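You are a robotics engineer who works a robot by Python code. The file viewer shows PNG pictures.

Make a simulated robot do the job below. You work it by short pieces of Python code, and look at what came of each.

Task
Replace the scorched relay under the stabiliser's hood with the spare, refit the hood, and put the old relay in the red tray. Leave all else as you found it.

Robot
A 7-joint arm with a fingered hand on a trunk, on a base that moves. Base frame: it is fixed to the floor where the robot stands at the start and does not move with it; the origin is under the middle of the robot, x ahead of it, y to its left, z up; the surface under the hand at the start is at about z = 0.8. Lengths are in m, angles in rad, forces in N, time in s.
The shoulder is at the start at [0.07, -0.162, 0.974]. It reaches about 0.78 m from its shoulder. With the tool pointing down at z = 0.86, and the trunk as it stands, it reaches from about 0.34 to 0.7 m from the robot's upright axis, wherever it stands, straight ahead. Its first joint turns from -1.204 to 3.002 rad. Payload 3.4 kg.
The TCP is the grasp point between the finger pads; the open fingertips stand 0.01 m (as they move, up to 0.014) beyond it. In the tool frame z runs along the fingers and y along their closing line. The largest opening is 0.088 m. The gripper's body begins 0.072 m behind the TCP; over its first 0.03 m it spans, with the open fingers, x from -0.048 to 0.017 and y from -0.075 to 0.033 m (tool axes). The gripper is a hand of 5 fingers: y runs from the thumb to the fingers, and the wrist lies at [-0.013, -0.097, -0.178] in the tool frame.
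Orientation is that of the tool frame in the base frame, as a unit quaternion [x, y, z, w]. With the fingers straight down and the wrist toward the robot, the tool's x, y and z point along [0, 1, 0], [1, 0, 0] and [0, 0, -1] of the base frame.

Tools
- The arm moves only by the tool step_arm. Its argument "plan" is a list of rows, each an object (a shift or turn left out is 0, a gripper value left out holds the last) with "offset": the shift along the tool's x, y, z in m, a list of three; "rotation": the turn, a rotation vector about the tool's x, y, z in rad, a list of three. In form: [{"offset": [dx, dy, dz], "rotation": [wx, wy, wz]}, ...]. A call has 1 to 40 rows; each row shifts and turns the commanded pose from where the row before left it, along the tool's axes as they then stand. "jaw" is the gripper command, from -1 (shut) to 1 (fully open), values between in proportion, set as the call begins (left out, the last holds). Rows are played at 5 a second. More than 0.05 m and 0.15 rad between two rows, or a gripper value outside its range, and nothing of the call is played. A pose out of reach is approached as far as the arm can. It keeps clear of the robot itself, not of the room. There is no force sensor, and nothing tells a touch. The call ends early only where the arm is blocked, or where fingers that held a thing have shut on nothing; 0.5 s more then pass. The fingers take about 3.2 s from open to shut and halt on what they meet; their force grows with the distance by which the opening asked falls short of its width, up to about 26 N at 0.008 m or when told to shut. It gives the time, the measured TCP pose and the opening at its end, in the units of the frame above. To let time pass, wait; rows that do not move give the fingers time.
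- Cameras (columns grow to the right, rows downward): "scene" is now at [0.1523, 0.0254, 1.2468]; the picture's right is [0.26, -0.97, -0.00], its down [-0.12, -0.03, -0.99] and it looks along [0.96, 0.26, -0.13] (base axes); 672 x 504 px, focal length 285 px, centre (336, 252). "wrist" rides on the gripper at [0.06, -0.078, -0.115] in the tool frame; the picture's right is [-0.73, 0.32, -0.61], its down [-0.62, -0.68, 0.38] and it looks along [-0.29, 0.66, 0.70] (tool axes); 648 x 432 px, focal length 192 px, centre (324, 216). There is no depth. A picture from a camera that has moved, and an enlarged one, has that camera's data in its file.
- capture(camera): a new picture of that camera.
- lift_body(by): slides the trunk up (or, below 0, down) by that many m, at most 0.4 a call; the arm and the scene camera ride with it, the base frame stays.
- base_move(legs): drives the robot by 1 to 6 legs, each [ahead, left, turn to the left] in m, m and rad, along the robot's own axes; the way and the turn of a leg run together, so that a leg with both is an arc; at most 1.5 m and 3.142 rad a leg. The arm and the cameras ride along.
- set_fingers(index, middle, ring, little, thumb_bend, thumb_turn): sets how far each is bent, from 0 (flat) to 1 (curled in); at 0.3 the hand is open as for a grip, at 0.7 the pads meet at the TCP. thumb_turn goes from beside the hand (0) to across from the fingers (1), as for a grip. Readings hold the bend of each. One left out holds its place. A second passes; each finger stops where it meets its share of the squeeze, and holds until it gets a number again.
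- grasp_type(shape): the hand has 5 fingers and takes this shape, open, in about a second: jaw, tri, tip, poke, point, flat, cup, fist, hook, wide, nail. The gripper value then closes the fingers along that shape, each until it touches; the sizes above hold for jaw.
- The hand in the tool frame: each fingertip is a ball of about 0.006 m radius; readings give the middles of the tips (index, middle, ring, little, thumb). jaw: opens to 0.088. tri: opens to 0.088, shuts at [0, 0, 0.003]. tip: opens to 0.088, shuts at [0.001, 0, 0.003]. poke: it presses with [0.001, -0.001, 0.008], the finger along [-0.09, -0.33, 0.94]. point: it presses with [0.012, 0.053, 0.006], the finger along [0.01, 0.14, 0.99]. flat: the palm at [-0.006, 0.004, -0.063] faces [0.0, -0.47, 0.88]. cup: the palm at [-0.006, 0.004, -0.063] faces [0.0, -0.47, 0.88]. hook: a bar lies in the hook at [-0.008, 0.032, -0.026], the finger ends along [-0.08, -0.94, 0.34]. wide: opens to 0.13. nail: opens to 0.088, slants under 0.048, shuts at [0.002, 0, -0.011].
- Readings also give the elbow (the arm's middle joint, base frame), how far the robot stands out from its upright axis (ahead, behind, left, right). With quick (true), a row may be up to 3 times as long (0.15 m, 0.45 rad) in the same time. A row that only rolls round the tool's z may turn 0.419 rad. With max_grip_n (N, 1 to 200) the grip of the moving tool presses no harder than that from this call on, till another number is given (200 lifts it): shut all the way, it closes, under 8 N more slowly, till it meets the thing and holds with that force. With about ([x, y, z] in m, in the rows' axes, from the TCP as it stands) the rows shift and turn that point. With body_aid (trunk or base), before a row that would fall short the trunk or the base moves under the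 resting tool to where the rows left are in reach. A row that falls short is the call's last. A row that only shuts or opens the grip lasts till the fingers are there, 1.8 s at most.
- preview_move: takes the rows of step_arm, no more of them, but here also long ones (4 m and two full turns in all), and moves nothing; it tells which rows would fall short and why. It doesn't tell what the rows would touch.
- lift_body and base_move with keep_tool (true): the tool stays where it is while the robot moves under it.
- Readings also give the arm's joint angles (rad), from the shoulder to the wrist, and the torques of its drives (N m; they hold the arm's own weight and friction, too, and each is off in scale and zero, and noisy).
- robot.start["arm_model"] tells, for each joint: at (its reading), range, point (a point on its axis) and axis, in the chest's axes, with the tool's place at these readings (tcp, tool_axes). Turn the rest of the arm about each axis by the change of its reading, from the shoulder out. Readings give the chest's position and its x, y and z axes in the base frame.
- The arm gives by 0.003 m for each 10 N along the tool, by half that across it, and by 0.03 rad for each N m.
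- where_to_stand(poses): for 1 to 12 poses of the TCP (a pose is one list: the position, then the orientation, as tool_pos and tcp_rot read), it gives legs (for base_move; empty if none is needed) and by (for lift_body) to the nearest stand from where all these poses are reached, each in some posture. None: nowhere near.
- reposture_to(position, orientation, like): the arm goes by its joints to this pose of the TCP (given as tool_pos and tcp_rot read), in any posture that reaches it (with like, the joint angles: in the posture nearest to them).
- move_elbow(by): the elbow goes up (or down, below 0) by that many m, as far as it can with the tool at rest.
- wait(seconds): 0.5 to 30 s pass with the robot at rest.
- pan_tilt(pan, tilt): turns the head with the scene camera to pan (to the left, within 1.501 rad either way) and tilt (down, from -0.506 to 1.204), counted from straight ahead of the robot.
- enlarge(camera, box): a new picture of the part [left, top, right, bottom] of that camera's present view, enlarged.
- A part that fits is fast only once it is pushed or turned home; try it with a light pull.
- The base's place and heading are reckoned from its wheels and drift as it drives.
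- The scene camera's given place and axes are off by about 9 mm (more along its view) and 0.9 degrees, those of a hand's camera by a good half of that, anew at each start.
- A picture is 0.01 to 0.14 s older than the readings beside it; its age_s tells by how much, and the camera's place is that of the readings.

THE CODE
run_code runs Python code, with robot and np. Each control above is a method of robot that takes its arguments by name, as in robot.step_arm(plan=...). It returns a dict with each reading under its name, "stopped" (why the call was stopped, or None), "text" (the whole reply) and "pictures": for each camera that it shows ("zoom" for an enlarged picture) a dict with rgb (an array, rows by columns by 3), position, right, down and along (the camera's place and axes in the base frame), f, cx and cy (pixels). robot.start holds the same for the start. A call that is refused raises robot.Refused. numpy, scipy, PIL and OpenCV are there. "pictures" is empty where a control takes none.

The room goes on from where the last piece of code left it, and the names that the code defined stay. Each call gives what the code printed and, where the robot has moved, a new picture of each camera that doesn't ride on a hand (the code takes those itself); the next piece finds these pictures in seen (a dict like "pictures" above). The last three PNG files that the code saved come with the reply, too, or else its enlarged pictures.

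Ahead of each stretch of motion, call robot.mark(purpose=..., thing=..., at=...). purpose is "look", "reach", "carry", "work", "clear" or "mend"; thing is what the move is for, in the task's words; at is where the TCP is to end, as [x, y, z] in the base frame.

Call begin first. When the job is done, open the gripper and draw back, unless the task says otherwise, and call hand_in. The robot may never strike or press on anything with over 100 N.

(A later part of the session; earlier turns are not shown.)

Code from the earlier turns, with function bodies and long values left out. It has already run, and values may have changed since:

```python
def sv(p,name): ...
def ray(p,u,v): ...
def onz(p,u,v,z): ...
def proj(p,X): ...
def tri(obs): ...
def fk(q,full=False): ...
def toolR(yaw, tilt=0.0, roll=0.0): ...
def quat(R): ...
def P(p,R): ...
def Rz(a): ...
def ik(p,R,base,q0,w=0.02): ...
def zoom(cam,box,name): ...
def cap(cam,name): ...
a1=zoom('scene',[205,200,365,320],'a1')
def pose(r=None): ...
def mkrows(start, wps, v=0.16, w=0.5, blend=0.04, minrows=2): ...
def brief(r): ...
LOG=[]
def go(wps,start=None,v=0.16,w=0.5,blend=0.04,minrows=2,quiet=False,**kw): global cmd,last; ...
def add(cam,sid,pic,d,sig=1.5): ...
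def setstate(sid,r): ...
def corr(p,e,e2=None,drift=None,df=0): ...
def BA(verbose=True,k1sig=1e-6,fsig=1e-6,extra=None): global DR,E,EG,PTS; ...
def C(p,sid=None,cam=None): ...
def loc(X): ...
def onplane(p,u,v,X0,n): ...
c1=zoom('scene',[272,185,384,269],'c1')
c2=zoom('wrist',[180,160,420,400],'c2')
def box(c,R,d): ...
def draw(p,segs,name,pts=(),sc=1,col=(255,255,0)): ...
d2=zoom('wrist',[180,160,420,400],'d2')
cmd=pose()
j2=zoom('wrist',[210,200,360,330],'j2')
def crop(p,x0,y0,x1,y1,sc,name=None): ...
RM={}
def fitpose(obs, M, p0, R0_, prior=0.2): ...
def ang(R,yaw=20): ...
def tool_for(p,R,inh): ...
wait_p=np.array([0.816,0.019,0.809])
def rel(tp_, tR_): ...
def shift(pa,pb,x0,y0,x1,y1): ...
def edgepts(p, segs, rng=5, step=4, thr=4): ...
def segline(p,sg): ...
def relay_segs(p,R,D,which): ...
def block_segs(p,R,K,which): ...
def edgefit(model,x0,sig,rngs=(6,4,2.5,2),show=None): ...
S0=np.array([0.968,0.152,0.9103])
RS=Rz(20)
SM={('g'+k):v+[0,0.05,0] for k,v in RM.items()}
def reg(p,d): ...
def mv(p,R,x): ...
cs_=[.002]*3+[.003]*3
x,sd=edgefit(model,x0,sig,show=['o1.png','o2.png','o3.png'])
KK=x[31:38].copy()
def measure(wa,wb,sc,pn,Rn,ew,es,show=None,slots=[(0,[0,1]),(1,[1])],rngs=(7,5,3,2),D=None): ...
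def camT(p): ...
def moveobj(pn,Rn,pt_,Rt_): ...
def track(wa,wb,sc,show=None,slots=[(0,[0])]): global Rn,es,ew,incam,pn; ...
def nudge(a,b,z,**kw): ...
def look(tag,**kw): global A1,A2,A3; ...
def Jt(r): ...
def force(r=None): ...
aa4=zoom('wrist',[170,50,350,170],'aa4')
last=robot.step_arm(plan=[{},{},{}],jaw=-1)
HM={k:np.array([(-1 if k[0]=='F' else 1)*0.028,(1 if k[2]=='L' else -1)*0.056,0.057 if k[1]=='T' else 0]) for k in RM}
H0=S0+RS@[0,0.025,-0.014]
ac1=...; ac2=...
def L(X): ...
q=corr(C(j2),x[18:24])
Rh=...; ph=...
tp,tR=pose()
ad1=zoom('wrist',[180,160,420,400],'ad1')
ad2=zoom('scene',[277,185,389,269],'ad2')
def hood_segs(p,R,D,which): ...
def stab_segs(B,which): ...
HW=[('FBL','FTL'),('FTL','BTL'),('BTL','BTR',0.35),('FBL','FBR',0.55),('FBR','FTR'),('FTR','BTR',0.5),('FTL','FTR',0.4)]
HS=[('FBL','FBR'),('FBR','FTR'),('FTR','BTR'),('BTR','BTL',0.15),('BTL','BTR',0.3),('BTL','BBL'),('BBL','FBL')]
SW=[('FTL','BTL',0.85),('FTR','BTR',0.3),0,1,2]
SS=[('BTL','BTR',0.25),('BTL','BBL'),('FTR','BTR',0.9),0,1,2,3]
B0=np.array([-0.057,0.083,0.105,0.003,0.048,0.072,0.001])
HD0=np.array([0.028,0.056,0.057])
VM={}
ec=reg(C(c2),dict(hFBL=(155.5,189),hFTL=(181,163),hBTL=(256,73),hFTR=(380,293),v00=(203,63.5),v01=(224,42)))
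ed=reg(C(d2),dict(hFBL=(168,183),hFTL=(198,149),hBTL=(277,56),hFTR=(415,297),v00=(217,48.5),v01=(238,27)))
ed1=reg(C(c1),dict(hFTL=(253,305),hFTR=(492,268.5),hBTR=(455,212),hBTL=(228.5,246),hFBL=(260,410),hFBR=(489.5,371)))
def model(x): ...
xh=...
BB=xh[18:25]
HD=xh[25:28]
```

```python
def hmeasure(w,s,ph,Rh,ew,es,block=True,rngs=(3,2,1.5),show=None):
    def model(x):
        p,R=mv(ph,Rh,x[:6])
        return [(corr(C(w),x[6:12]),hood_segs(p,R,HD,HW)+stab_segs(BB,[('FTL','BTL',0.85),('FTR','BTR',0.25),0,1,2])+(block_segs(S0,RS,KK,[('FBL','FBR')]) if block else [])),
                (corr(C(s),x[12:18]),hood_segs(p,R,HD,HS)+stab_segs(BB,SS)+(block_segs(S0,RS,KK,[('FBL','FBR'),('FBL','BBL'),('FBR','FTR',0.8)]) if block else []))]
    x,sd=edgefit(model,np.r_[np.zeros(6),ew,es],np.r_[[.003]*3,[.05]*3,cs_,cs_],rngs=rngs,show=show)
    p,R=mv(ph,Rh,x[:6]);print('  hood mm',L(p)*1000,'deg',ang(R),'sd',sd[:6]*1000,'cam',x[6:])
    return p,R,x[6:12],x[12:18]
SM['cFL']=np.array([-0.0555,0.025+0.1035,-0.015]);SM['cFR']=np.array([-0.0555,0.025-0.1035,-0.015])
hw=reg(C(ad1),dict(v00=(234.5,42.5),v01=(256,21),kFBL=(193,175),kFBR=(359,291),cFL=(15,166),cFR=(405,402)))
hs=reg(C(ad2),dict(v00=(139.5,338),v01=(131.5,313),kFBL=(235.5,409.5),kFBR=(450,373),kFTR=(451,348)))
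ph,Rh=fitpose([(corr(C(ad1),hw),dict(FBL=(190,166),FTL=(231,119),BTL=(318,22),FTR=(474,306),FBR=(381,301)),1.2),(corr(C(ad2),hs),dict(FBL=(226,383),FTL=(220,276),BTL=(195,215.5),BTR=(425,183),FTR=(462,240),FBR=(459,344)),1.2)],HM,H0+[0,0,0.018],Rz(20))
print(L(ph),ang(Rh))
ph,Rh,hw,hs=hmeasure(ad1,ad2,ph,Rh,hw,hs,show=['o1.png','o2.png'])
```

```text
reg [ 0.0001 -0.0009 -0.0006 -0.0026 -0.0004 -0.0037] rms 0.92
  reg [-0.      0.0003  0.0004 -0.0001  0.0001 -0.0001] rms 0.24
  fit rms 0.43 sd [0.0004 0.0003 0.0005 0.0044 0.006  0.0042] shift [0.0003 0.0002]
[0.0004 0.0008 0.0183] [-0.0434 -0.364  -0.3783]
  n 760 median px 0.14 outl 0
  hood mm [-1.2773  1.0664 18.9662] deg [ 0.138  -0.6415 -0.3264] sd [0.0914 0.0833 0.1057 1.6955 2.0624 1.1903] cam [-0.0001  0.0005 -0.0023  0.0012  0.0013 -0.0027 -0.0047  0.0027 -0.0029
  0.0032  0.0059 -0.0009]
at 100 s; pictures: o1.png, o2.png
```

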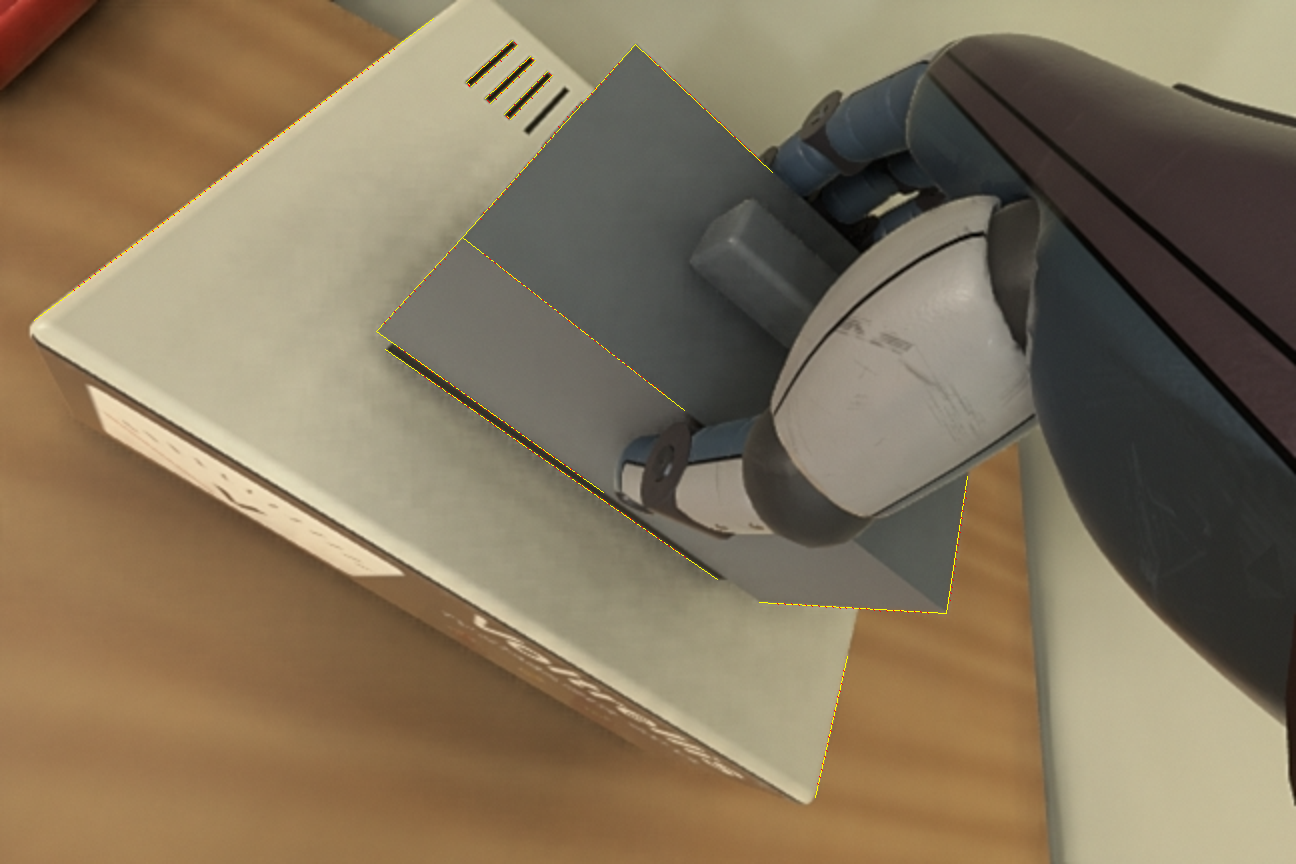

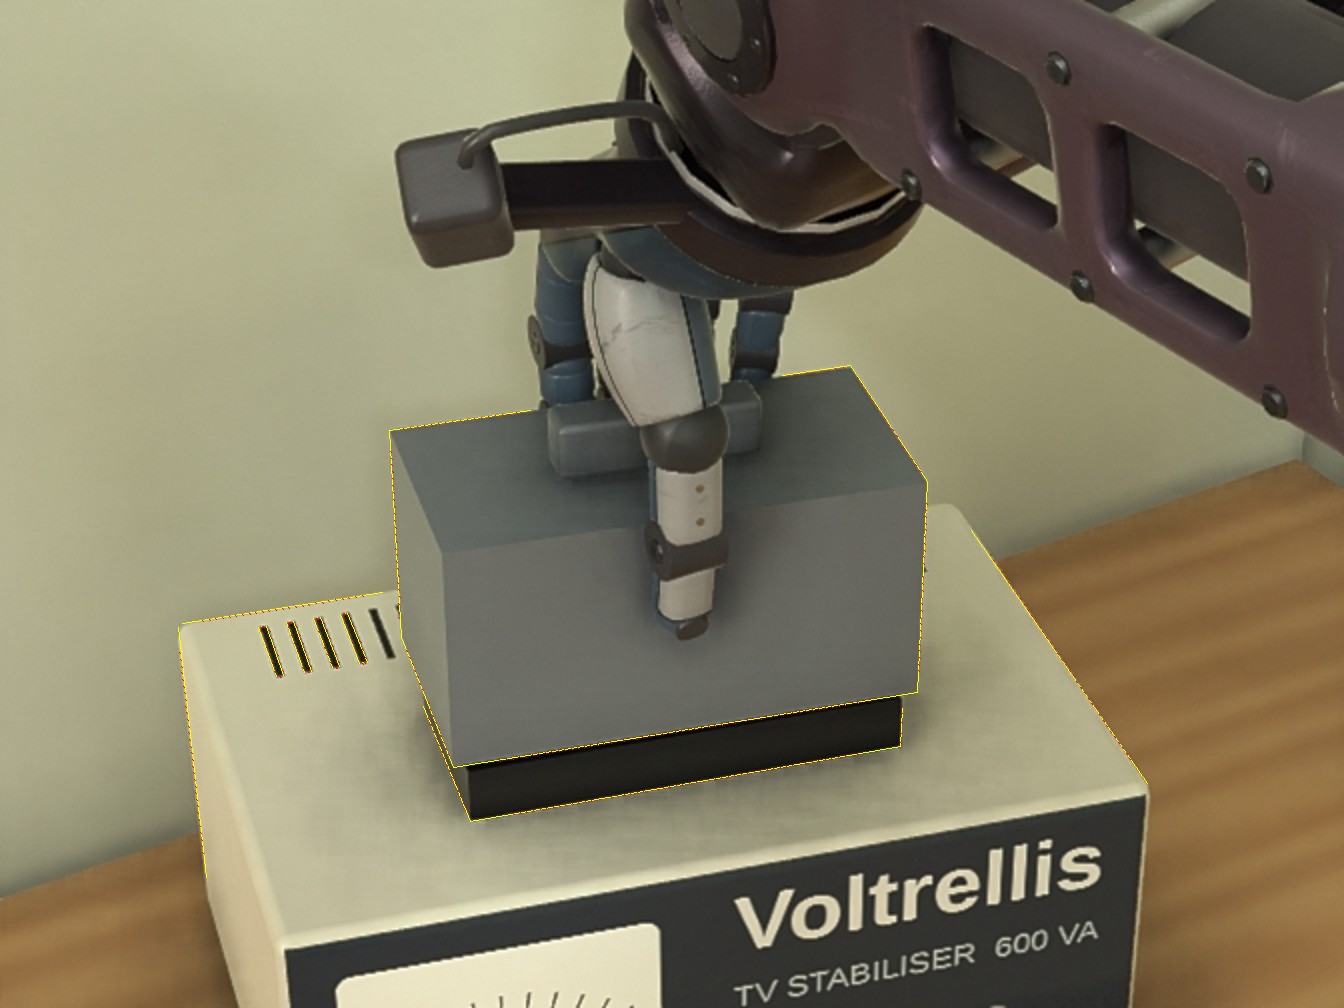

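```python
def hlook(tag,block=True,show=None):
    global ph,Rh,hw,hs,hcam,B1,B2
    B1=zoom('wrist',[180,160,420,400],tag+'1');B2=zoom('scene',[277,185,389,269],tag+'2')
    hw,_=edgefit(lambda x:[(corr(C(B1),x),stab_segs(BB,[('FTL','BTL',0.85),('FTR','BTR',0.25),('BTL','BTR',0.15)]))],hw*0.5,np.array(cs_),rngs=(6,4))
    hw,_=edgefit(lambda x:[(corr(C(B1),x),stab_segs(BB,[('FTL','BTL',0.85),('FTR','BTR',0.25),0,1,2]))],hw,np.array(cs_),rngs=(3,2))
    hs,_=edgefit(lambda x:[(corr(C(B2),x),stab_segs(BB,SS[:3]))],hs,np.array(cs_),rngs=(5,3))
    o,Rc=camT(corr(C(B1),hw));p0,R0_=o+Rc@hcam[0],Rc@hcam[1]
    xx,_=edgefit(lambda x:[(corr(C(B1),hw),hood_segs(*mv(p0,R0_,x),HD,[w for w in HW if w[:2]!=('FBL','FBR')])),(corr(C(B2),hs),hood_segs(*mv(p0,R0_,x),HD,HS[:6]))],np.zeros(6),np.r_[[.003]*3,[.05]*3],rngs=(6,4))
    ph,Rh,hw,hs=hmeasure(B1,B2,*mv(p0,R0_,xx),hw,hs,block=block,rngs=(2.5,2,1.5),show=show)
    o,Rc=camT(corr(C(B1),hw));hcam=(Rc.T@(ph-o),Rc.T@Rh)
o,Rc=camT(corr(C(ad1),hw));hcam=(Rc.T@(ph-o),Rc.T@Rh)
go([moveobj(ph,Rh,H0+[0,0,0.0153],RS)],v=0.008,w=0.05)
free=np.mean([LOG[-1][1]['joint torques'],LOG[-2][1]['joint torques']],0)
hlook('ae')
```

```text
t 100.7 stopped None p [0.9587 0.1793 0.9489] yaw 22.3 z [-0.0166  0.0039 -0.9999] w 0.0424 
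 bend [0.47, 0.47, 0.48, 0.5, 0.55, 1.0] q [1.536, 1.335, -1.552, 0.888, 1.414, -0.935, 0.288] tq [7.34, -0.56, 3.73, -0.14, -0.04, 0.63, -0.05] 
 tips [[0.0048, 0.0307, 0.0031], [-0.0095, 0.0311, 0.0022], [-0.0225, 0.0316, 0.0002], [-0.0355, 0.0299, -0.0096], [0.0, -0.031, 0.0037]] elbow [0.6462, 0.0009, 1.1364] chest [0.1681, 0.0736, 1.1374]
 err [-0.0003  0.0003  0.0006] [-0.001   0.0004 -0.001 ]
  n 89 median px 0.05 outl 0
  n 135 median px 0.12 outl 0
  n 94 median px 0.09 outl 0
  n 298 median px 0.34 outl 12
  n 762 median px 0.15 outl 0
  hood mm [-0.3667 -0.7485 15.4291] deg [-0.1949 -0.0324 -0.0029] sd [0.0882 0.0798 0.1019 1.7186 2.1185 1.1896] cam [-0.0006  0.0016 -0.0012  0.0019  0.001  -0.0025 -0.0046  0.0035 -0.0026
  0.0041  0.0057 -0.0012]
at 101 s; pictures: scene, ae1.png, ae2.png
```

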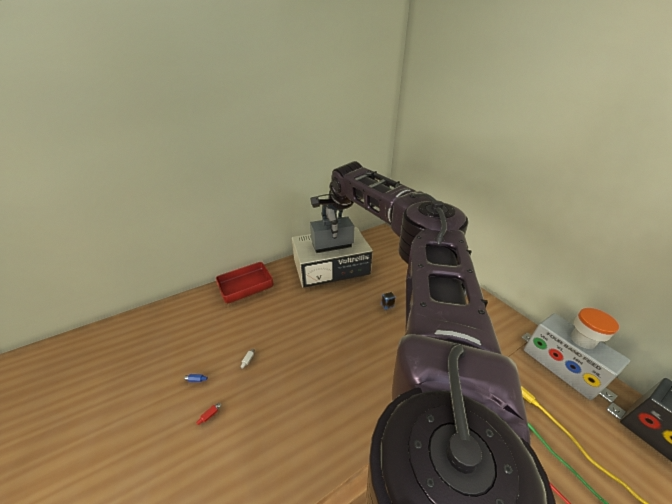

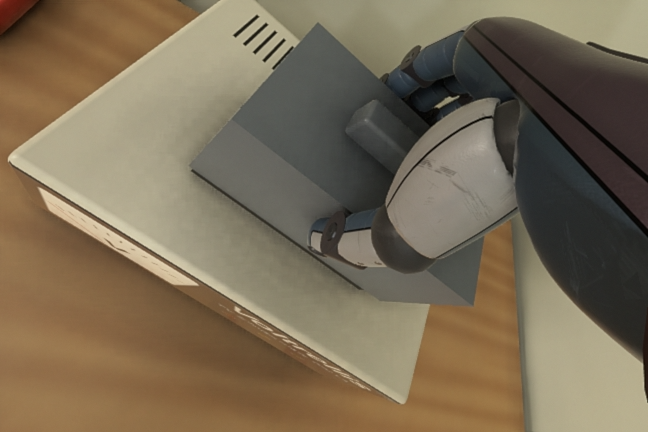

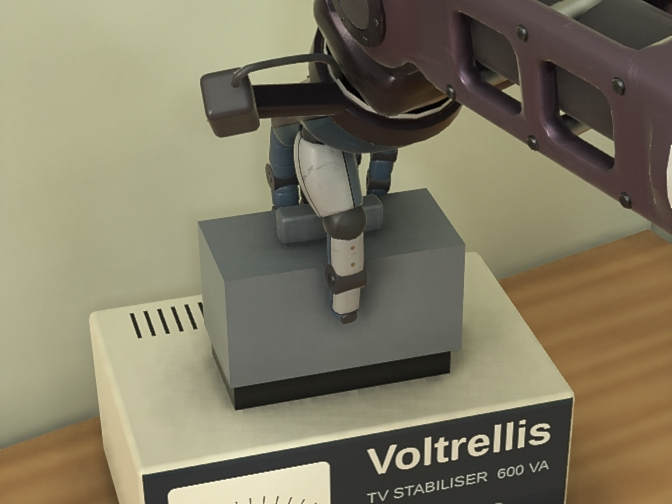

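```python
def rowsmove(steps,**kw):
    global last,cmd
    rows=[dict(offset=[float(v) for v in cmd[1].T@RS@np.array(s_)/1000]) for s_ in steps]
    last=robot.step_arm(plan=rows,**kw);cmd=(cmd[0]+RS@np.sum(steps,0)/1000,cmd[1]);LOG.append((cmd,last));brief(last);print(' err',pose()[0]-cmd[0],'force',RS.T@force())
robot.mark(purpose='work',thing="stabiliser's hood",at=[0.959,0.18,0.931])
rowsmove([(0.35,0.7,-0.3),(0,0,-0.4),(0,0,-0.8),(0,0,-1.5),(0,0,-1.5),(0,0,-1.5)])
hlook('af',block=False)
```

```text
t 102.3 stopped None p [0.9598 0.1792 0.9433] yaw 22.3 z [-0.0166  0.0039 -0.9999] w 0.0424 
 bend [0.47, 0.47, 0.48, 0.5, 0.55, 1.0] q [1.518, 1.332, -1.553, 0.888, 1.417, -0.92, 0.293] tq [7.28, 0.57, 3.95, 0.08, -0.07, 0.66, -0.01] 
 tips [[0.0048, 0.0307, 0.0031], [-0.0095, 0.0311, 0.0022], [-0.0225, 0.0316, 0.0002], [-0.0355, 0.0299, -0.0096], [0.0008, -0.0315, 0.0032]] elbow [0.6451, 0.0047, 1.1304] chest [0.1681, 0.0737, 1.1374]
 err [ 0.0007 -0.0005  0.001 ] force [-0.5284 -0.7367  0.5678]
  n 88 median px 0.05 outl 0
  n 136 median px 0.13 outl 0
  n 94 median px 0.09 outl 0
  n 296 median px 0.27 outl 13
  n 636 median px 0.17 outl 0
  hood mm [0.3774 0.8211 9.7619] deg [-0.3434  0.2291 -0.1727] sd [0.283  0.0896 0.1412 1.7351 2.6143 1.2345] cam [ 0.0001 -0.0003 -0.0016 -0.0031 -0.0008 -0.0024 -0.0051  0.0021 -0.0017
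  0.0029  0.0062 -0.0033]
at 102 s; pictures: scene, af1.png, af2.png
```

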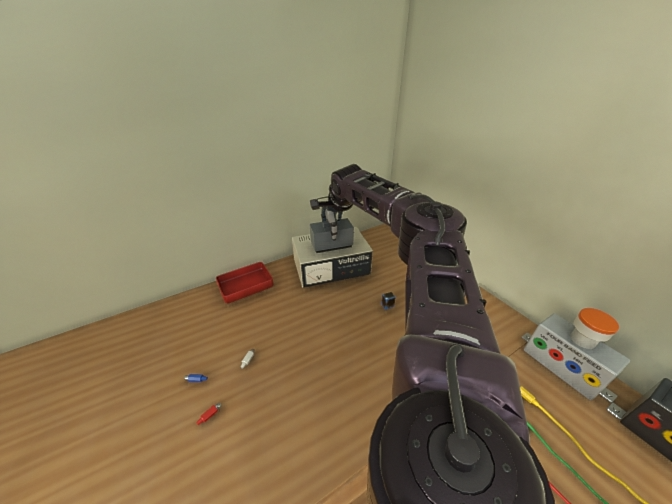

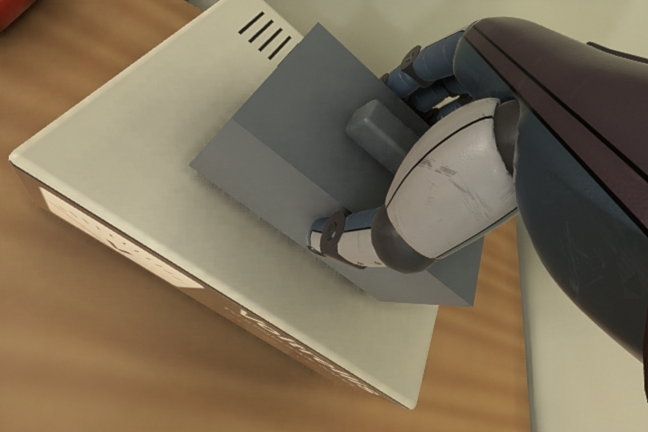

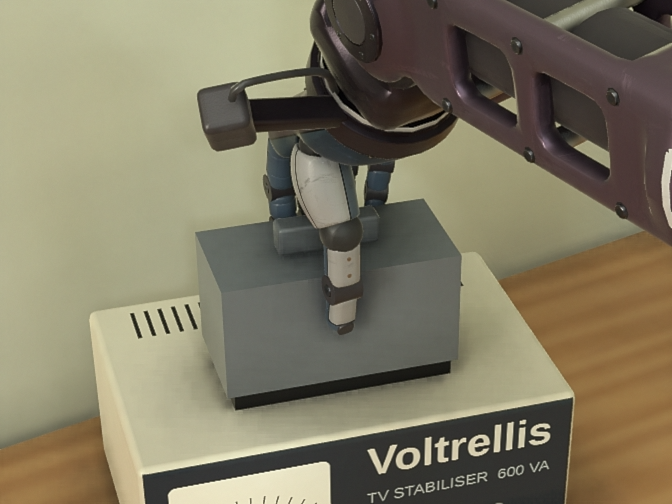

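```python
nudge(-0.3,-0.5,-17.0,v=0.012)
print('force',RS.T@force())
hlook('ag',block=False)
```

```text
t 104.3 stopped None p [0.9589 0.1797 0.9331] yaw 22.3 z [-0.0077  0.01   -0.9999] w 0.0423 
 bend [0.47, 0.47, 0.48, 0.5, 0.55, 1.0] q [1.478, 1.326, -1.553, 0.873, 1.438, -0.878, 0.29] tq [2.2, -0.42, 0.72, -0.28, 0.25, -0.67, -0.14] 
 tips [[0.0037, 0.0305, 0.0032], [-0.0105, 0.0314, 0.0026], [-0.0225, 0.0316, 0.0002], [-0.0355, 0.0299, -0.0096], [0.0008, -0.0315, 0.0032]] elbow [0.6461, 0.0051, 1.127] chest [0.1656, 0.0719, 1.1374]
 err [-0.0001  0.0005  0.0078] [ 0.0051 -0.0085 -0.0022]
force [ -0.923   -0.4918 -11.6239]
  n 86 median px 0.04 outl 0
  n 135 median px 0.13 outl 0
  n 94 median px 0.10 outl 0
  n 296 median px 0.52 outl 30
  n 631 median px 0.17 outl 0
  hood mm [0.1674 0.1119 0.2209] deg [-0.3246  0.1519 -0.4843] sd [0.2681 0.0827 0.1353 1.7242 2.6389 1.228 ] cam [ 0.0022 -0.0008 -0.0007 -0.0039 -0.0024 -0.0044 -0.0055  0.0015 -0.0016
  0.0021  0.0066 -0.0031]
at 104 s; pictures: scene, ag1.png, ag2.png
```

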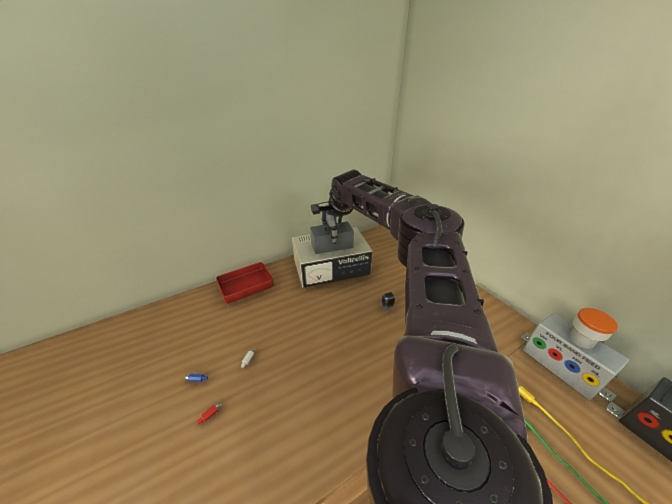

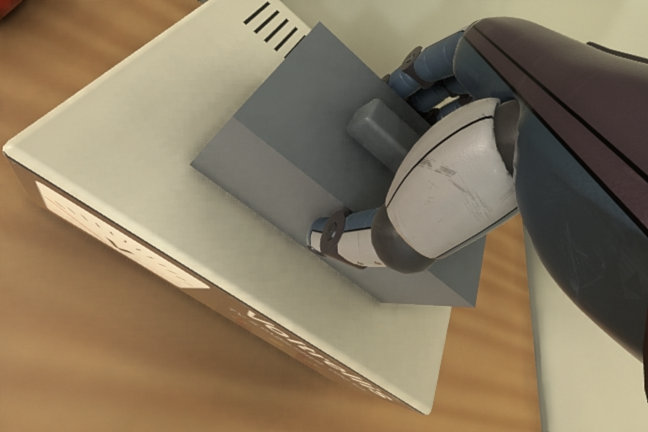

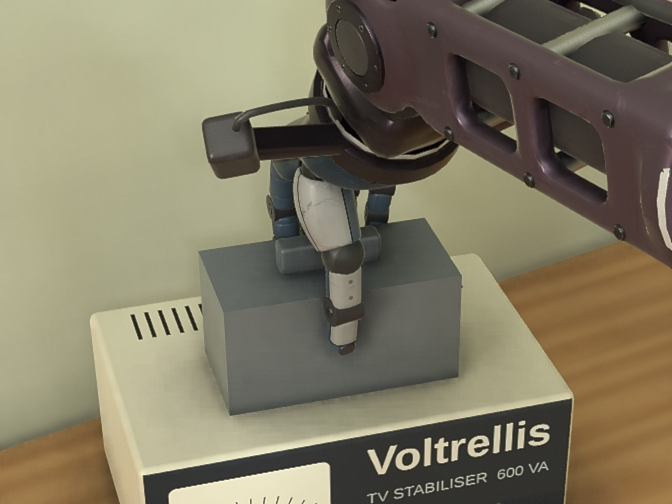

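```python
nudge(0,0,-3.0,v=0.008)
print('force',RS.T@force())
hlook('ah',block=False)
nudge(0,0,11.7,v=0.012)
print('force',RS.T@force())
hlook('ai',block=False)
```

```text
t 105.0 stopped None p [0.9588 0.1797 0.9326] yaw 22.3 z [-0.0066  0.0117 -0.9999] w 0.0424 
 bend [0.47, 0.47, 0.48, 0.5, 0.55, 1.0] q [1.473, 1.325, -1.552, 0.867, 1.442, -0.871, 0.286] tq [-0.54, -0.25, -1.26, 0.06, 0.39, -1.34, -0.12] 
 tips [[0.0037, 0.0305, 0.0032], [-0.0105, 0.0314, 0.0026], [-0.0225, 0.0316, 0.0002], [-0.0355, 0.0299, -0.0096], [0.0001, -0.0307, 0.003]] elbow [0.6461, 0.0051, 1.127] chest [0.165, 0.0732, 1.1373]
 err [-0.0002  0.0005  0.0103] [ 0.0068 -0.0096 -0.0011]
force [ -1.9871  -0.6581 -17.8213]
  n 88 median px 0.06 outl 0
  n 135 median px 0.13 outl 0
  n 94 median px 0.09 outl 0
  n 295 median px 0.52 outl 32
  n 632 median px 0.18 outl 0
  hood mm [0.2231 0.1134 0.207 ] deg [-0.2873  0.213  -0.4611] sd [0.2669 0.0814 0.1342 1.716  2.6283 1.2305] cam [ 0.001   0.0004 -0.0011 -0.0038 -0.0033 -0.0042 -0.0055  0.001  -0.0016
  0.0015  0.0066 -0.003 ]
t 106.6 stopped None p [0.9589 0.1787 0.9334] yaw 22.6 z [-0.0139  0.0044 -0.9999] w 0.0424 
 bend [0.47, 0.47, 0.48, 0.5, 0.55, 0.99] q [1.484, 1.332, -1.545, 0.883, 1.429, -0.894, 0.29] tq [8.52, 0.83, 4.95, -1.09, -0.2, 1.09, -0.01] 
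 tips [[0.0059, 0.0307, 0.0031], [-0.0105, 0.0314, 0.0026], [-0.0225, 0.0316, 0.0002], [-0.0355, 0.0299, -0.0096], [0.0009, -0.031, 0.0022]] elbow [0.6433, 0.003, 1.1277] chest [0.1675, 0.0724, 1.1368]
 err [-0.0001 -0.0005 -0.0006] [-0.0004 -0.0024  0.0034]
force [ 1.6181 -1.7853  3.2691]
  n 87 median px 0.05 outl 0
  n 135 median px 0.12 outl 0
  n 94 median px 0.09 outl 0
  n 294 median px 0.55 outl 34
  n 628 median px 0.17 outl 0
  hood mm [0.2224 0.1091 0.2315] deg [-0.2915  0.2483 -0.4712] sd [0.2658 0.0813 0.1349 1.7302 2.6346 1.2279] cam [ 0.0004 -0.0009 -0.0006 -0.0028 -0.0034 -0.0042 -0.0055  0.0008 -0.0017
  0.0013  0.0066 -0.0031]
at 107 s; pictures: scene, ah2.png, ai1.png, ai2.png
```

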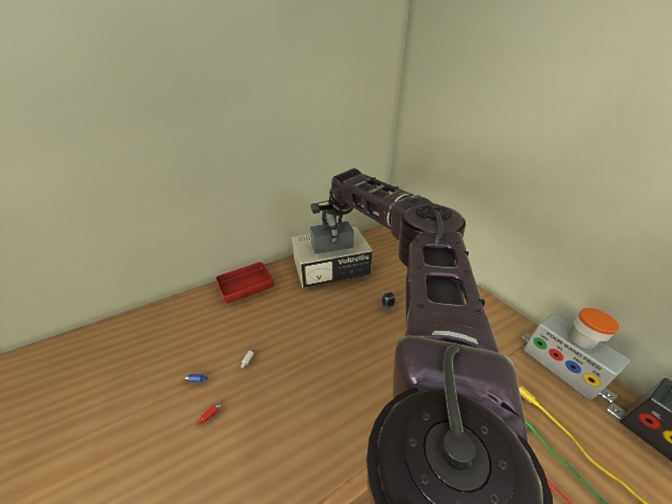

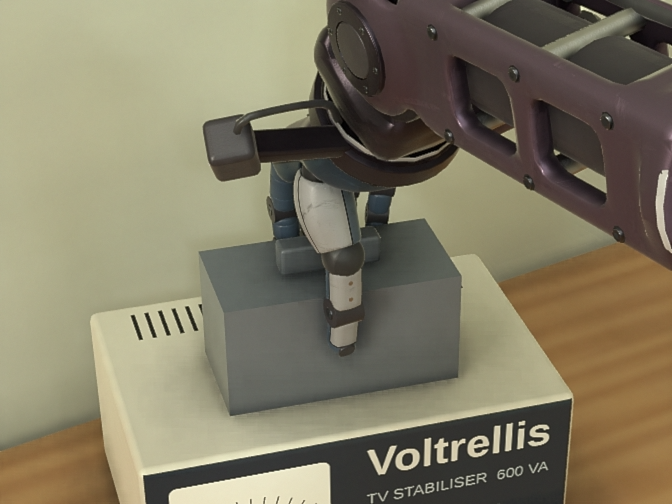

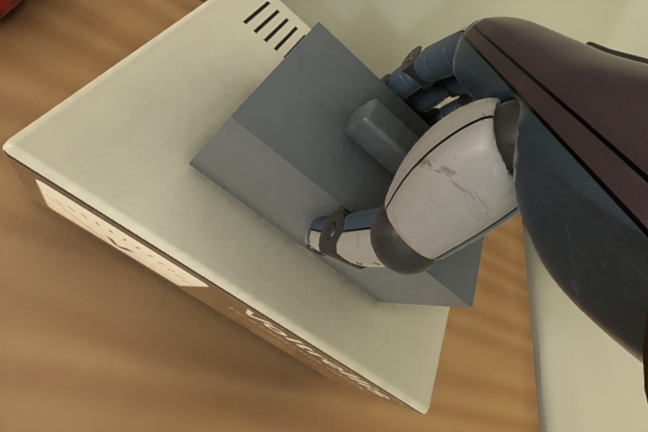

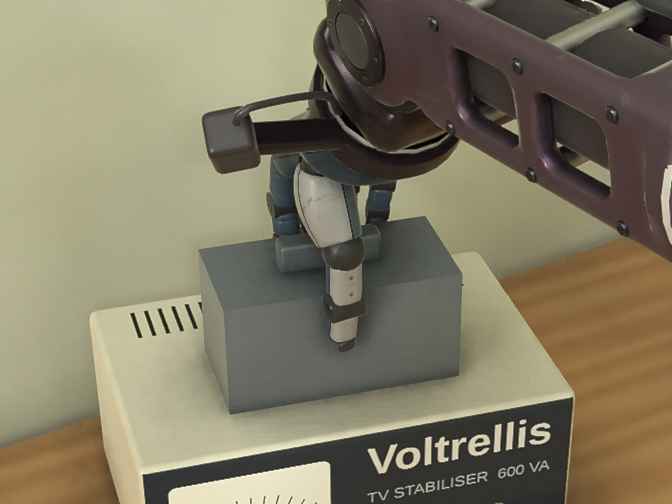

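```python
robot.mark(purpose='clear',thing="stabiliser's hood",at=[0.959,0.179,1.0])
last=robot.step_arm(plan=[{}],jaw=0.85); brief(last)
robot.mark(purpose='reach',thing='old relay',at=[0.8165,0.0202,0.829])
wp=[([cmd[0][0],cmd[0][1],1.01],cmd[1]),([0.85,0.06,0.99],toolR(24)),([0.8165,0.0202,0.93],toolR(25.4)),([0.8165,0.0202,0.88],toolR(25.4))]
t=robot.preview_move(plan=mkrows(cmd,wp,0.15,0.5,0.03))['text'];print(t)
if t.startswith('every'):
    go(wp,v=0.15,blend=0.03)
    last=robot.grasp_type(shape='tri'); brief(last)
    aj0=zoom('scene',[190,240,302,324],'aj0')
    aj1=zoom('wrist',[215,205,365,305],'aj1')
    aj2=zoom('scene',[277,208,389,292],'aj2')
TR={}
for k,(u1,u2) in dict(FL=((80,401),(143,130)),BL=((47,318),(247,35)),BR=((238,254),(525,255)),FR=((285,324),(487,376))).items():
    TR[k],e=tri([(C(a1,'a'),*u1),(C(aa4),*u2)]);print(k,TR[k],e)
```

```text
t 107.9 stopped None p [0.9593 0.1799 0.9343] yaw 22.4 z [-0.0139  0.0045 -0.9999] w 0.0823 
 bend [0.32, 0.33, 0.33, 0.37, 0.32, 0.97] q [1.487, 1.326, -1.545, 0.876, 1.428, -0.897, 0.29] tq [7.19, 0.49, 3.9, -0.16, 0.0, 0.54, -0.06] 
 tips [[0.004, 0.0475, 0.0035], [-0.0102, 0.0472, 0.003], [-0.023, 0.0471, 0.0008], [-0.0359, 0.0434, -0.0124], [-0.0001, -0.0474, 0.0019]] elbow [0.644, 0.0051, 1.1271] chest [0.1676, 0.0723, 1.137]
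every row is in reach
fingertips at the last pose, as now bent (base frame): [[0.858, 0.045, 0.878], [0.864, 0.031, 0.878], [0.87, 0.02, 0.88], [0.871, 0.006, 0.894], [0.774, 0.0, 0.879]]
t 111.9 stopped None p [0.8159 0.0205 0.8801] yaw 25.3 z [ 0.0011  0.0017 -1.    ] w 0.082 
 bend [0.32, 0.33, 0.33, 0.37, 0.32, 0.97] q [1.71, 2.073, -1.894, 1.754, 1.189, -0.784, 0.461] tq [-0.47, -2.72, 4.88, 0.21, 0.01, 0.55, -0.06] 
 tips [[0.004, 0.0475, 0.0035], [-0.0102, 0.0472, 0.003], [-0.023, 0.0471, 0.0008], [-0.0359, 0.0434, -0.0124], [0.0001, -0.0469, 0.002]] elbow [0.5267, -0.185, 1.1105] chest [0.1676, 0.0713, 1.1373]
 err [-0.0006  0.0003  0.0001] [ 0.0017 -0.0011 -0.0014]
t 112.8 stopped None p [0.8162 0.0205 0.8798] yaw 25.3 z [ 0.0011  0.0017 -1.    ] w 0.0822 
 bend [0.32, 0.3, 0.92, 0.93, 0.34, 0.97] q [1.71, 2.073, -1.894, 1.752, 1.19, -0.784, 0.461] tq [-0.79, -2.09, 5.22, 0.22, -0.07, 0.51, -0.06] 
 tips [[0.0073, 0.0475, 0.0038], [-0.0073, 0.0503, 0.0034], [-0.0228, -0.0076, -0.0424], [-0.031, -0.0073, -0.0469], [0.0004, -0.0508, 0.0009]] elbow [0.5267, -0.185, 1.1105] chest [0.1676, 0.0713, 1.1373]
FL [0.7974 0.4471 0.8363] [0.0018978191185202475, 0.001897819118520509]
BL [0.8719 0.4994 0.8346] [0.000404648029728139, 0.00040464802972827027]
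BR [0.9502 0.3908 0.8342] [0.00026191079651462944, 0.00026191079651467]
FR [0.8993 0.3474 0.8141] [0.0010389995587142097, 0.0010389995587141041]
at 113 s; pictures: scene, aj0.png, aj1.png, aj2.png
```

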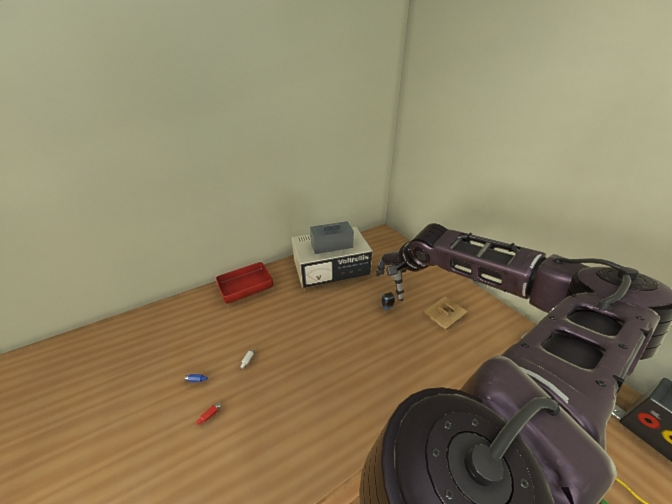

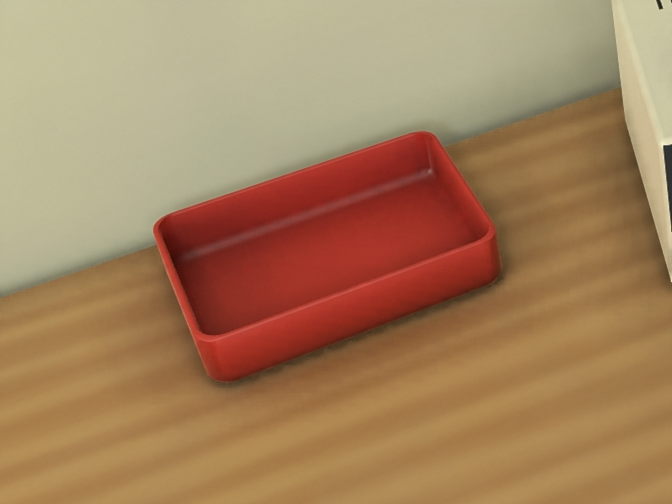

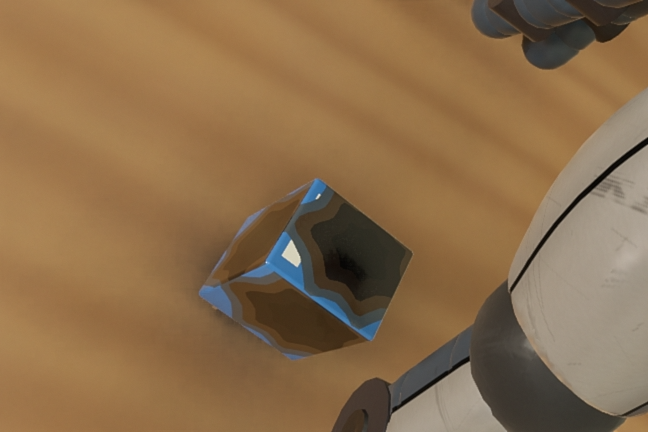

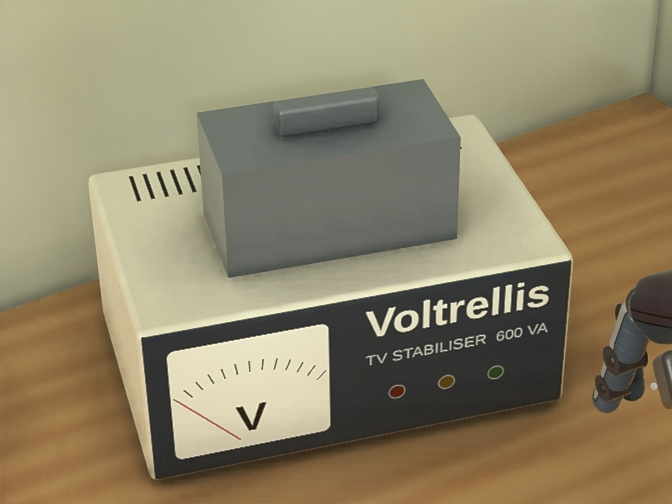

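```python
po,Ro=fitpose([(C(aj1),dict(FTL=(267,264),BTL=(316,178),BTR=(412,253),FTR=(371,342),FBL=(198,293),FBR=(293,361)),1.5)],RM,wait_p,Rz(25.4))
print(po,ang(Ro,25.4))
q=C(aj0);ar=Rz(35)
print('wall',[ar.T@onz(q,*uv,0.801) for uv in[(0,296),(615,90)]])
print('tray',[ar.T@onz(q,*uv,0.835) for uv in[(206,338),(156,223),(428,132),(494,232)]])
if np.linalg.norm(po[:2]-[0.8161,0.0202])<0.003:
    go([([0.8167,0.0203,0.830],toolR(25.4))],v=0.045,jaw=-0.05)
    last=robot.step_arm(plan=[{},{}],jaw=-1,max_grip_n=15); brief(last)
    ak1=zoom('wrist',[255,215,363,287],'ak1')
    ak2=zoom('scene',[335,250,447,334],'ak2')
```

```text
fit rms 0.54 sd [0.0006 0.0003 0.0012 0.0086 0.0094 0.0092] shift []
[0.8143 0.0202 0.811 ] [ 0.0453 -0.2755 -1.5045]
wall [array([ 1.0316, -0.0168,  0.801 ]), array([ 1.0293, -0.3366,  0.801 ])]
tray [array([ 0.911 , -0.0924,  0.835 ]), array([ 1.0019, -0.0912,  0.835 ]), array([ 1.0019, -0.2248,  0.835 ]), array([ 0.9113, -0.2253,  0.835 ])]
t 114.8 stopped None p [0.8163 0.0201 0.831 ] yaw 25.3 z [-0.0017  0.0011 -1.    ] w 0.0417 
 bend [0.51, 0.51, 0.95, 0.96, 0.5, 1.0] q [1.752, 2.035, -2.094, 1.691, 1.108, -0.628, 0.532] tq [-0.47, -2.8, 5.14, 0.04, -0.08, 0.48, -0.03] 
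 tips [[0.0078, 0.0254, 0.003], [-0.0074, 0.0268, 0.0031], [-0.0214, -0.0055, -0.0462], [-0.03, -0.0078, -0.0518], [-0.0002, -0.0276, 0.0018]] elbow [0.5384, -0.18, 1.102] chest [0.1666, 0.0713, 1.1362]
 err [-0.0004 -0.0002  0.001 ] [ 0.0011  0.0017 -0.0014]
t 116.9 stopped None p [0.8164 0.02   0.8314] yaw 25.3 z [ 0.0011  0.0017 -1.    ] w 0.0151 
 bend [0.64, 0.64, 0.99, 1.0, 0.6, 1.0] q [1.752, 2.037, -2.093, 1.691, 1.108, -0.63, 0.532] tq [-0.58, -2.75, 5.23, 0.29, -0.05, 0.44, -0.05] 
 tips [[0.0085, 0.012, 0.0035], [-0.0075, 0.0129, 0.0029], [-0.0208, -0.0062, -0.0514], [-0.0298, -0.0071, -0.0565], [-0.0013, -0.0166, 0.0021]] elbow [0.5384, -0.18, 1.102] chest [0.1665, 0.0713, 1.1362]
at 117 s; pictures: scene, ak1.png, ak2.png
```

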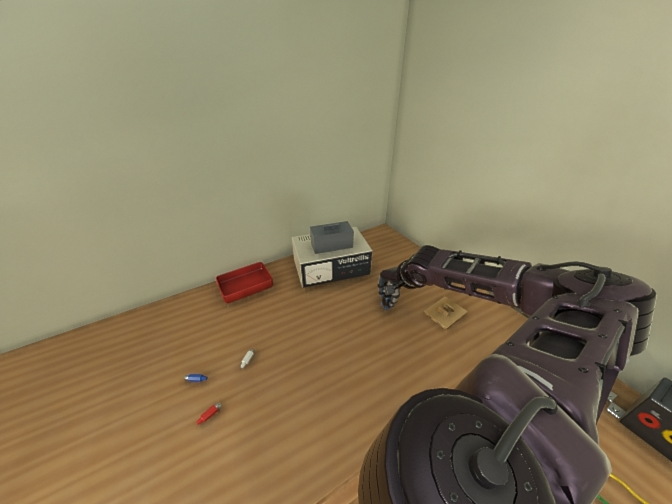

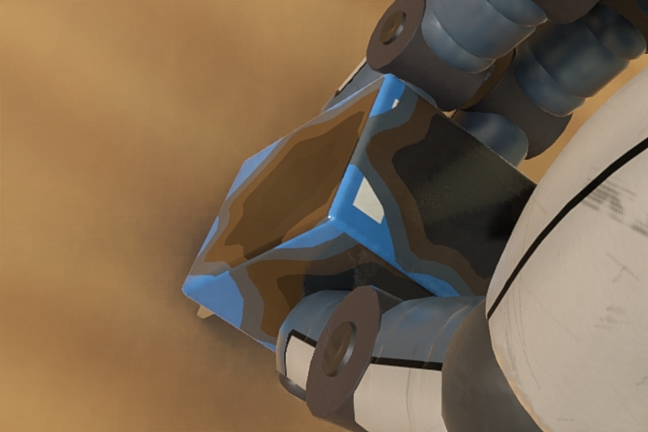

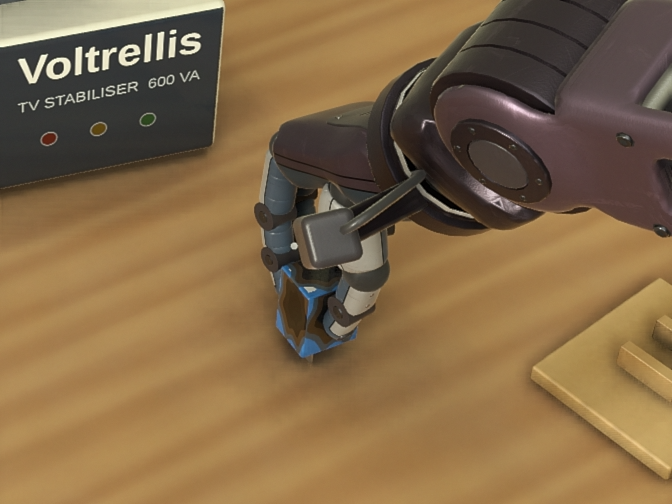

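```python
po,Ro=fitpose([(C(ak1),dict(FTL=(332,219),BTL=(388,73),FBL=(182,290),BBL=(246,161)),1.5),(C(ak2),dict(FTL=(309,297),BTL=(284,264),FBL=(302,357),FBR=(356,337)),1.3)],RM,wait_p,Rz(25))
print(po,ang(Ro,25))
tp,tR=pose();old_in=(tR.T@(po-tp),tR.T@Ro);print(old_in)
tray_p=ar@np.array([0.951,-0.172,po[2]+0.003])
tp_,tR_=tool_for(tray_p,Rz(33),old_in);print(tp_,tR_)
wp=[([0.8167,0.0203,0.91],cmd[1]),([0.785,0.2,0.94],toolR(29)),([0.82,0.34,0.935],tR_),(tp_+[0,0,0.075],tR_),(tp_+[0,0,-0.004],tR_)]
print(robot.preview_move(plan=mkrows(cmd,wp,0.14,0.5,0.06))['text'])
```

```text
fit rms 0.56 sd [0.0006 0.0002 0.0009 0.0051 0.0065 0.0087] shift [-0.0004  0.    ]
[0.8162 0.0178 0.8102] [-0.4801  0.5981  2.8738]
(array([-0.0019, -0.0011,  0.0212]), array([[ 0.0445,  0.999 ,  0.0096],
       [ 0.9989, -0.0446,  0.012 ],
       [ 0.0124,  0.0091, -0.9999]]))
[0.8775 0.4065 0.8344] [[-0.5068  0.8621  0.0054]
 [ 0.862   0.5067  0.0144]
 [ 0.0096  0.012  -0.9999]]
every row is in reach
fingertips at the last pose, as now bent (base frame): [[0.885, 0.419, 0.827], [0.894, 0.406, 0.828], [0.884, 0.385, 0.882], [0.887, 0.376, 0.887], [0.864, 0.397, 0.829]]
at 117 s; pictures: scene
```

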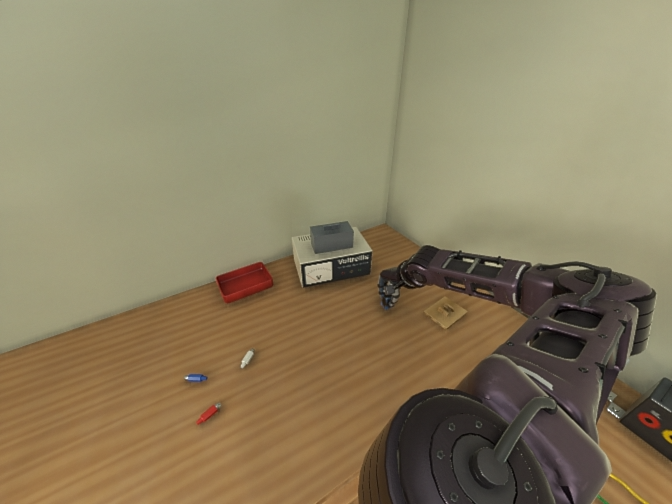

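```python
tray_p=ar@np.array([0.955,-0.172,po[2]+0.003])
tp_,tR_=tool_for(tray_p,Rz(34),old_in)
wp=[([0.8167,0.0203,0.91],cmd[1]),([0.785,0.2,0.94],toolR(29)),([0.82,0.34,0.935],tR_),(tp_+[0,0,0.075],tR_),(tp_+[0,0,0.007],tR_)]
robot.mark(purpose='carry',thing='old relay',at=[float(v) for v in tp_])
t=robot.preview_move(plan=mkrows(cmd,wp[:-1]+[(tp_-[0,0,0.004],tR_)],0.14,0.5,0.06))['text'];print(t)
if t.startswith('every'):
    go(wp,v=0.14,blend=0.06)
    al1=zoom('wrist',[255,215,363,287],'al1')
    al2=zoom('scene',[190,225,302,309],'al2')
    al3=zoom('wrist',[170,150,440,370],'al3')
```

```text
every row is in reach
fingertips at the last pose, as now bent (base frame): [[0.888, 0.422, 0.827], [0.897, 0.409, 0.828], [0.888, 0.387, 0.882], [0.891, 0.379, 0.887], [0.868, 0.399, 0.828]]
t 122.5 stopped None p [0.8803 0.4089 0.8415] yaw 31.1 z [ 0.0069  0.0122 -0.9999] w 0.014 
 bend [0.64, 0.64, 1.0, 1.0, 0.61, 1.0] q [1.389, 0.801, -1.738, 0.681, 1.361, -0.696, 0.602] tq [12.97, 1.14, 3.03, -1.29, -0.02, 0.48, -0.11] 
 tips [[0.0072, 0.0119, 0.0045], [-0.0075, 0.0129, 0.0029], [-0.0216, -0.0042, -0.0546], [-0.0315, -0.0034, -0.0593], [-0.0013, -0.0166, 0.0021]] elbow [0.6265, 0.1617, 1.0914] chest [0.167, 0.074, 1.1367]
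 err [-0.0005  0.0001  0.0001] [-0.0022 -0.0016 -0.0065]
at 123 s; pictures: scene, al1.png, al2.png, al3.png
```

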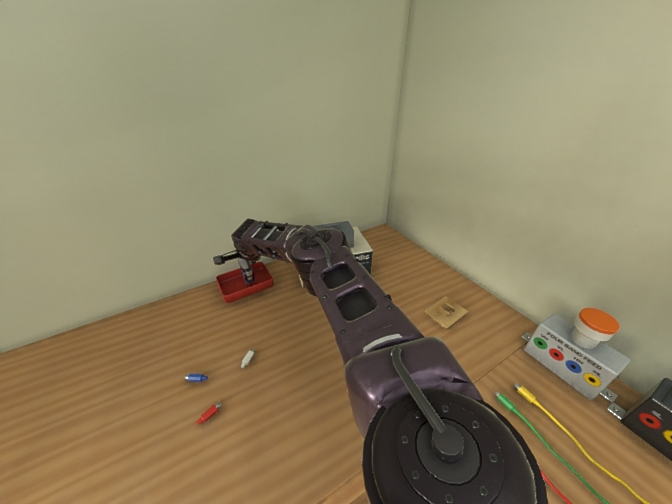

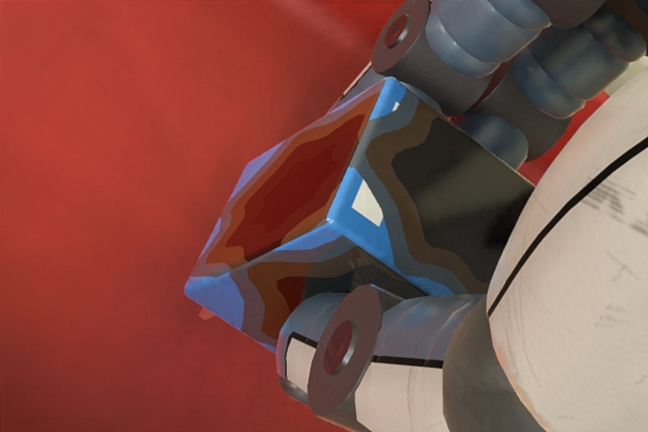

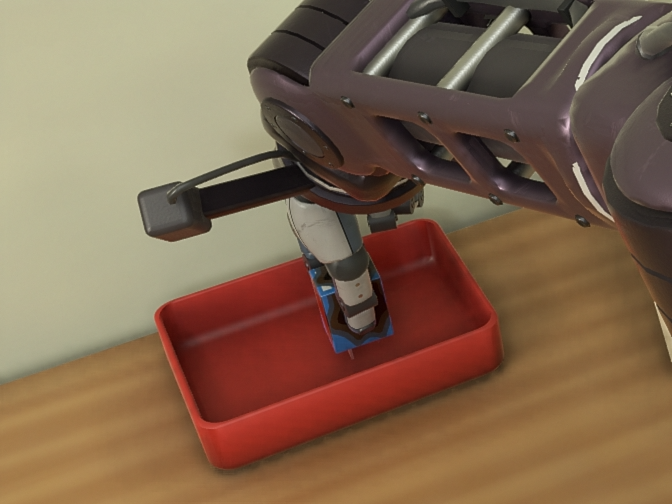

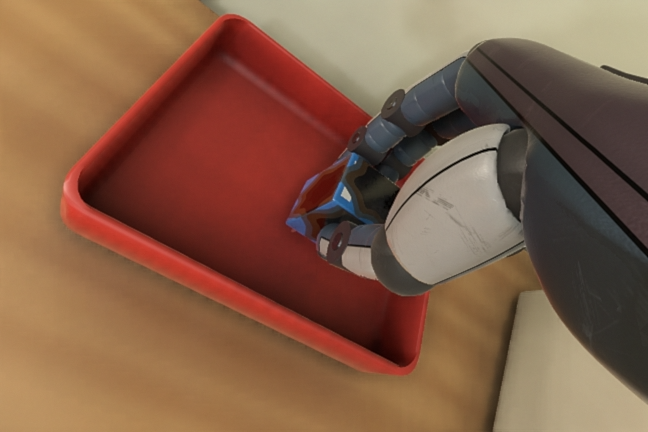

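```python
free=np.array(last['joint torques'])
nudge(0,0,-8.0,v=0.012)
print('force',force())
am1=zoom('wrist',[255,215,363,287],'am1')
am2=zoom('scene',[190,225,302,309],'am2')
print(shift(al2,am2,330,310,398,355),shift(al2,am2,150,290,260,470),proj(C(al2),tray_p)-proj(C(al2),tray_p+[0,0,0.008]))
print(shift(al1,am1,200,150,420,280))
```

```text
t 123.9 stopped None p [0.8832 0.4098 0.8348] yaw 31.1 z [ 0.0069  0.0122 -0.9999] w 0.0143 
 bend [0.64, 0.64, 1.0, 1.0, 0.6, 1.0] q [1.368, 0.787, -1.726, 0.642, 1.377, -0.679, 0.576] tq [12.39, 1.0, 2.8, -1.19, -0.05, 0.41, -0.1] 
 tips [[0.0072, 0.0119, 0.0045], [-0.0075, 0.0129, 0.0029], [-0.0216, -0.0042, -0.0546], [-0.0315, -0.0034, -0.0593], [-0.0013, -0.0166, 0.0021]] elbow [0.6265, 0.1618, 1.0827] chest [0.1669, 0.0741, 1.1368]
 err [0.0024 0.001  0.0014] [-0.0022 -0.0016 -0.0065]
force [ 0.2169  0.2194 -1.2182]
[5.726  9.8684 0.9079] [ 0.3036 -0.0975  0.9983] [ 3.0178 12.5556]
[2.8319 1.3291 0.964 ]
at 124 s; pictures: scene, am1.png, am2.png
```

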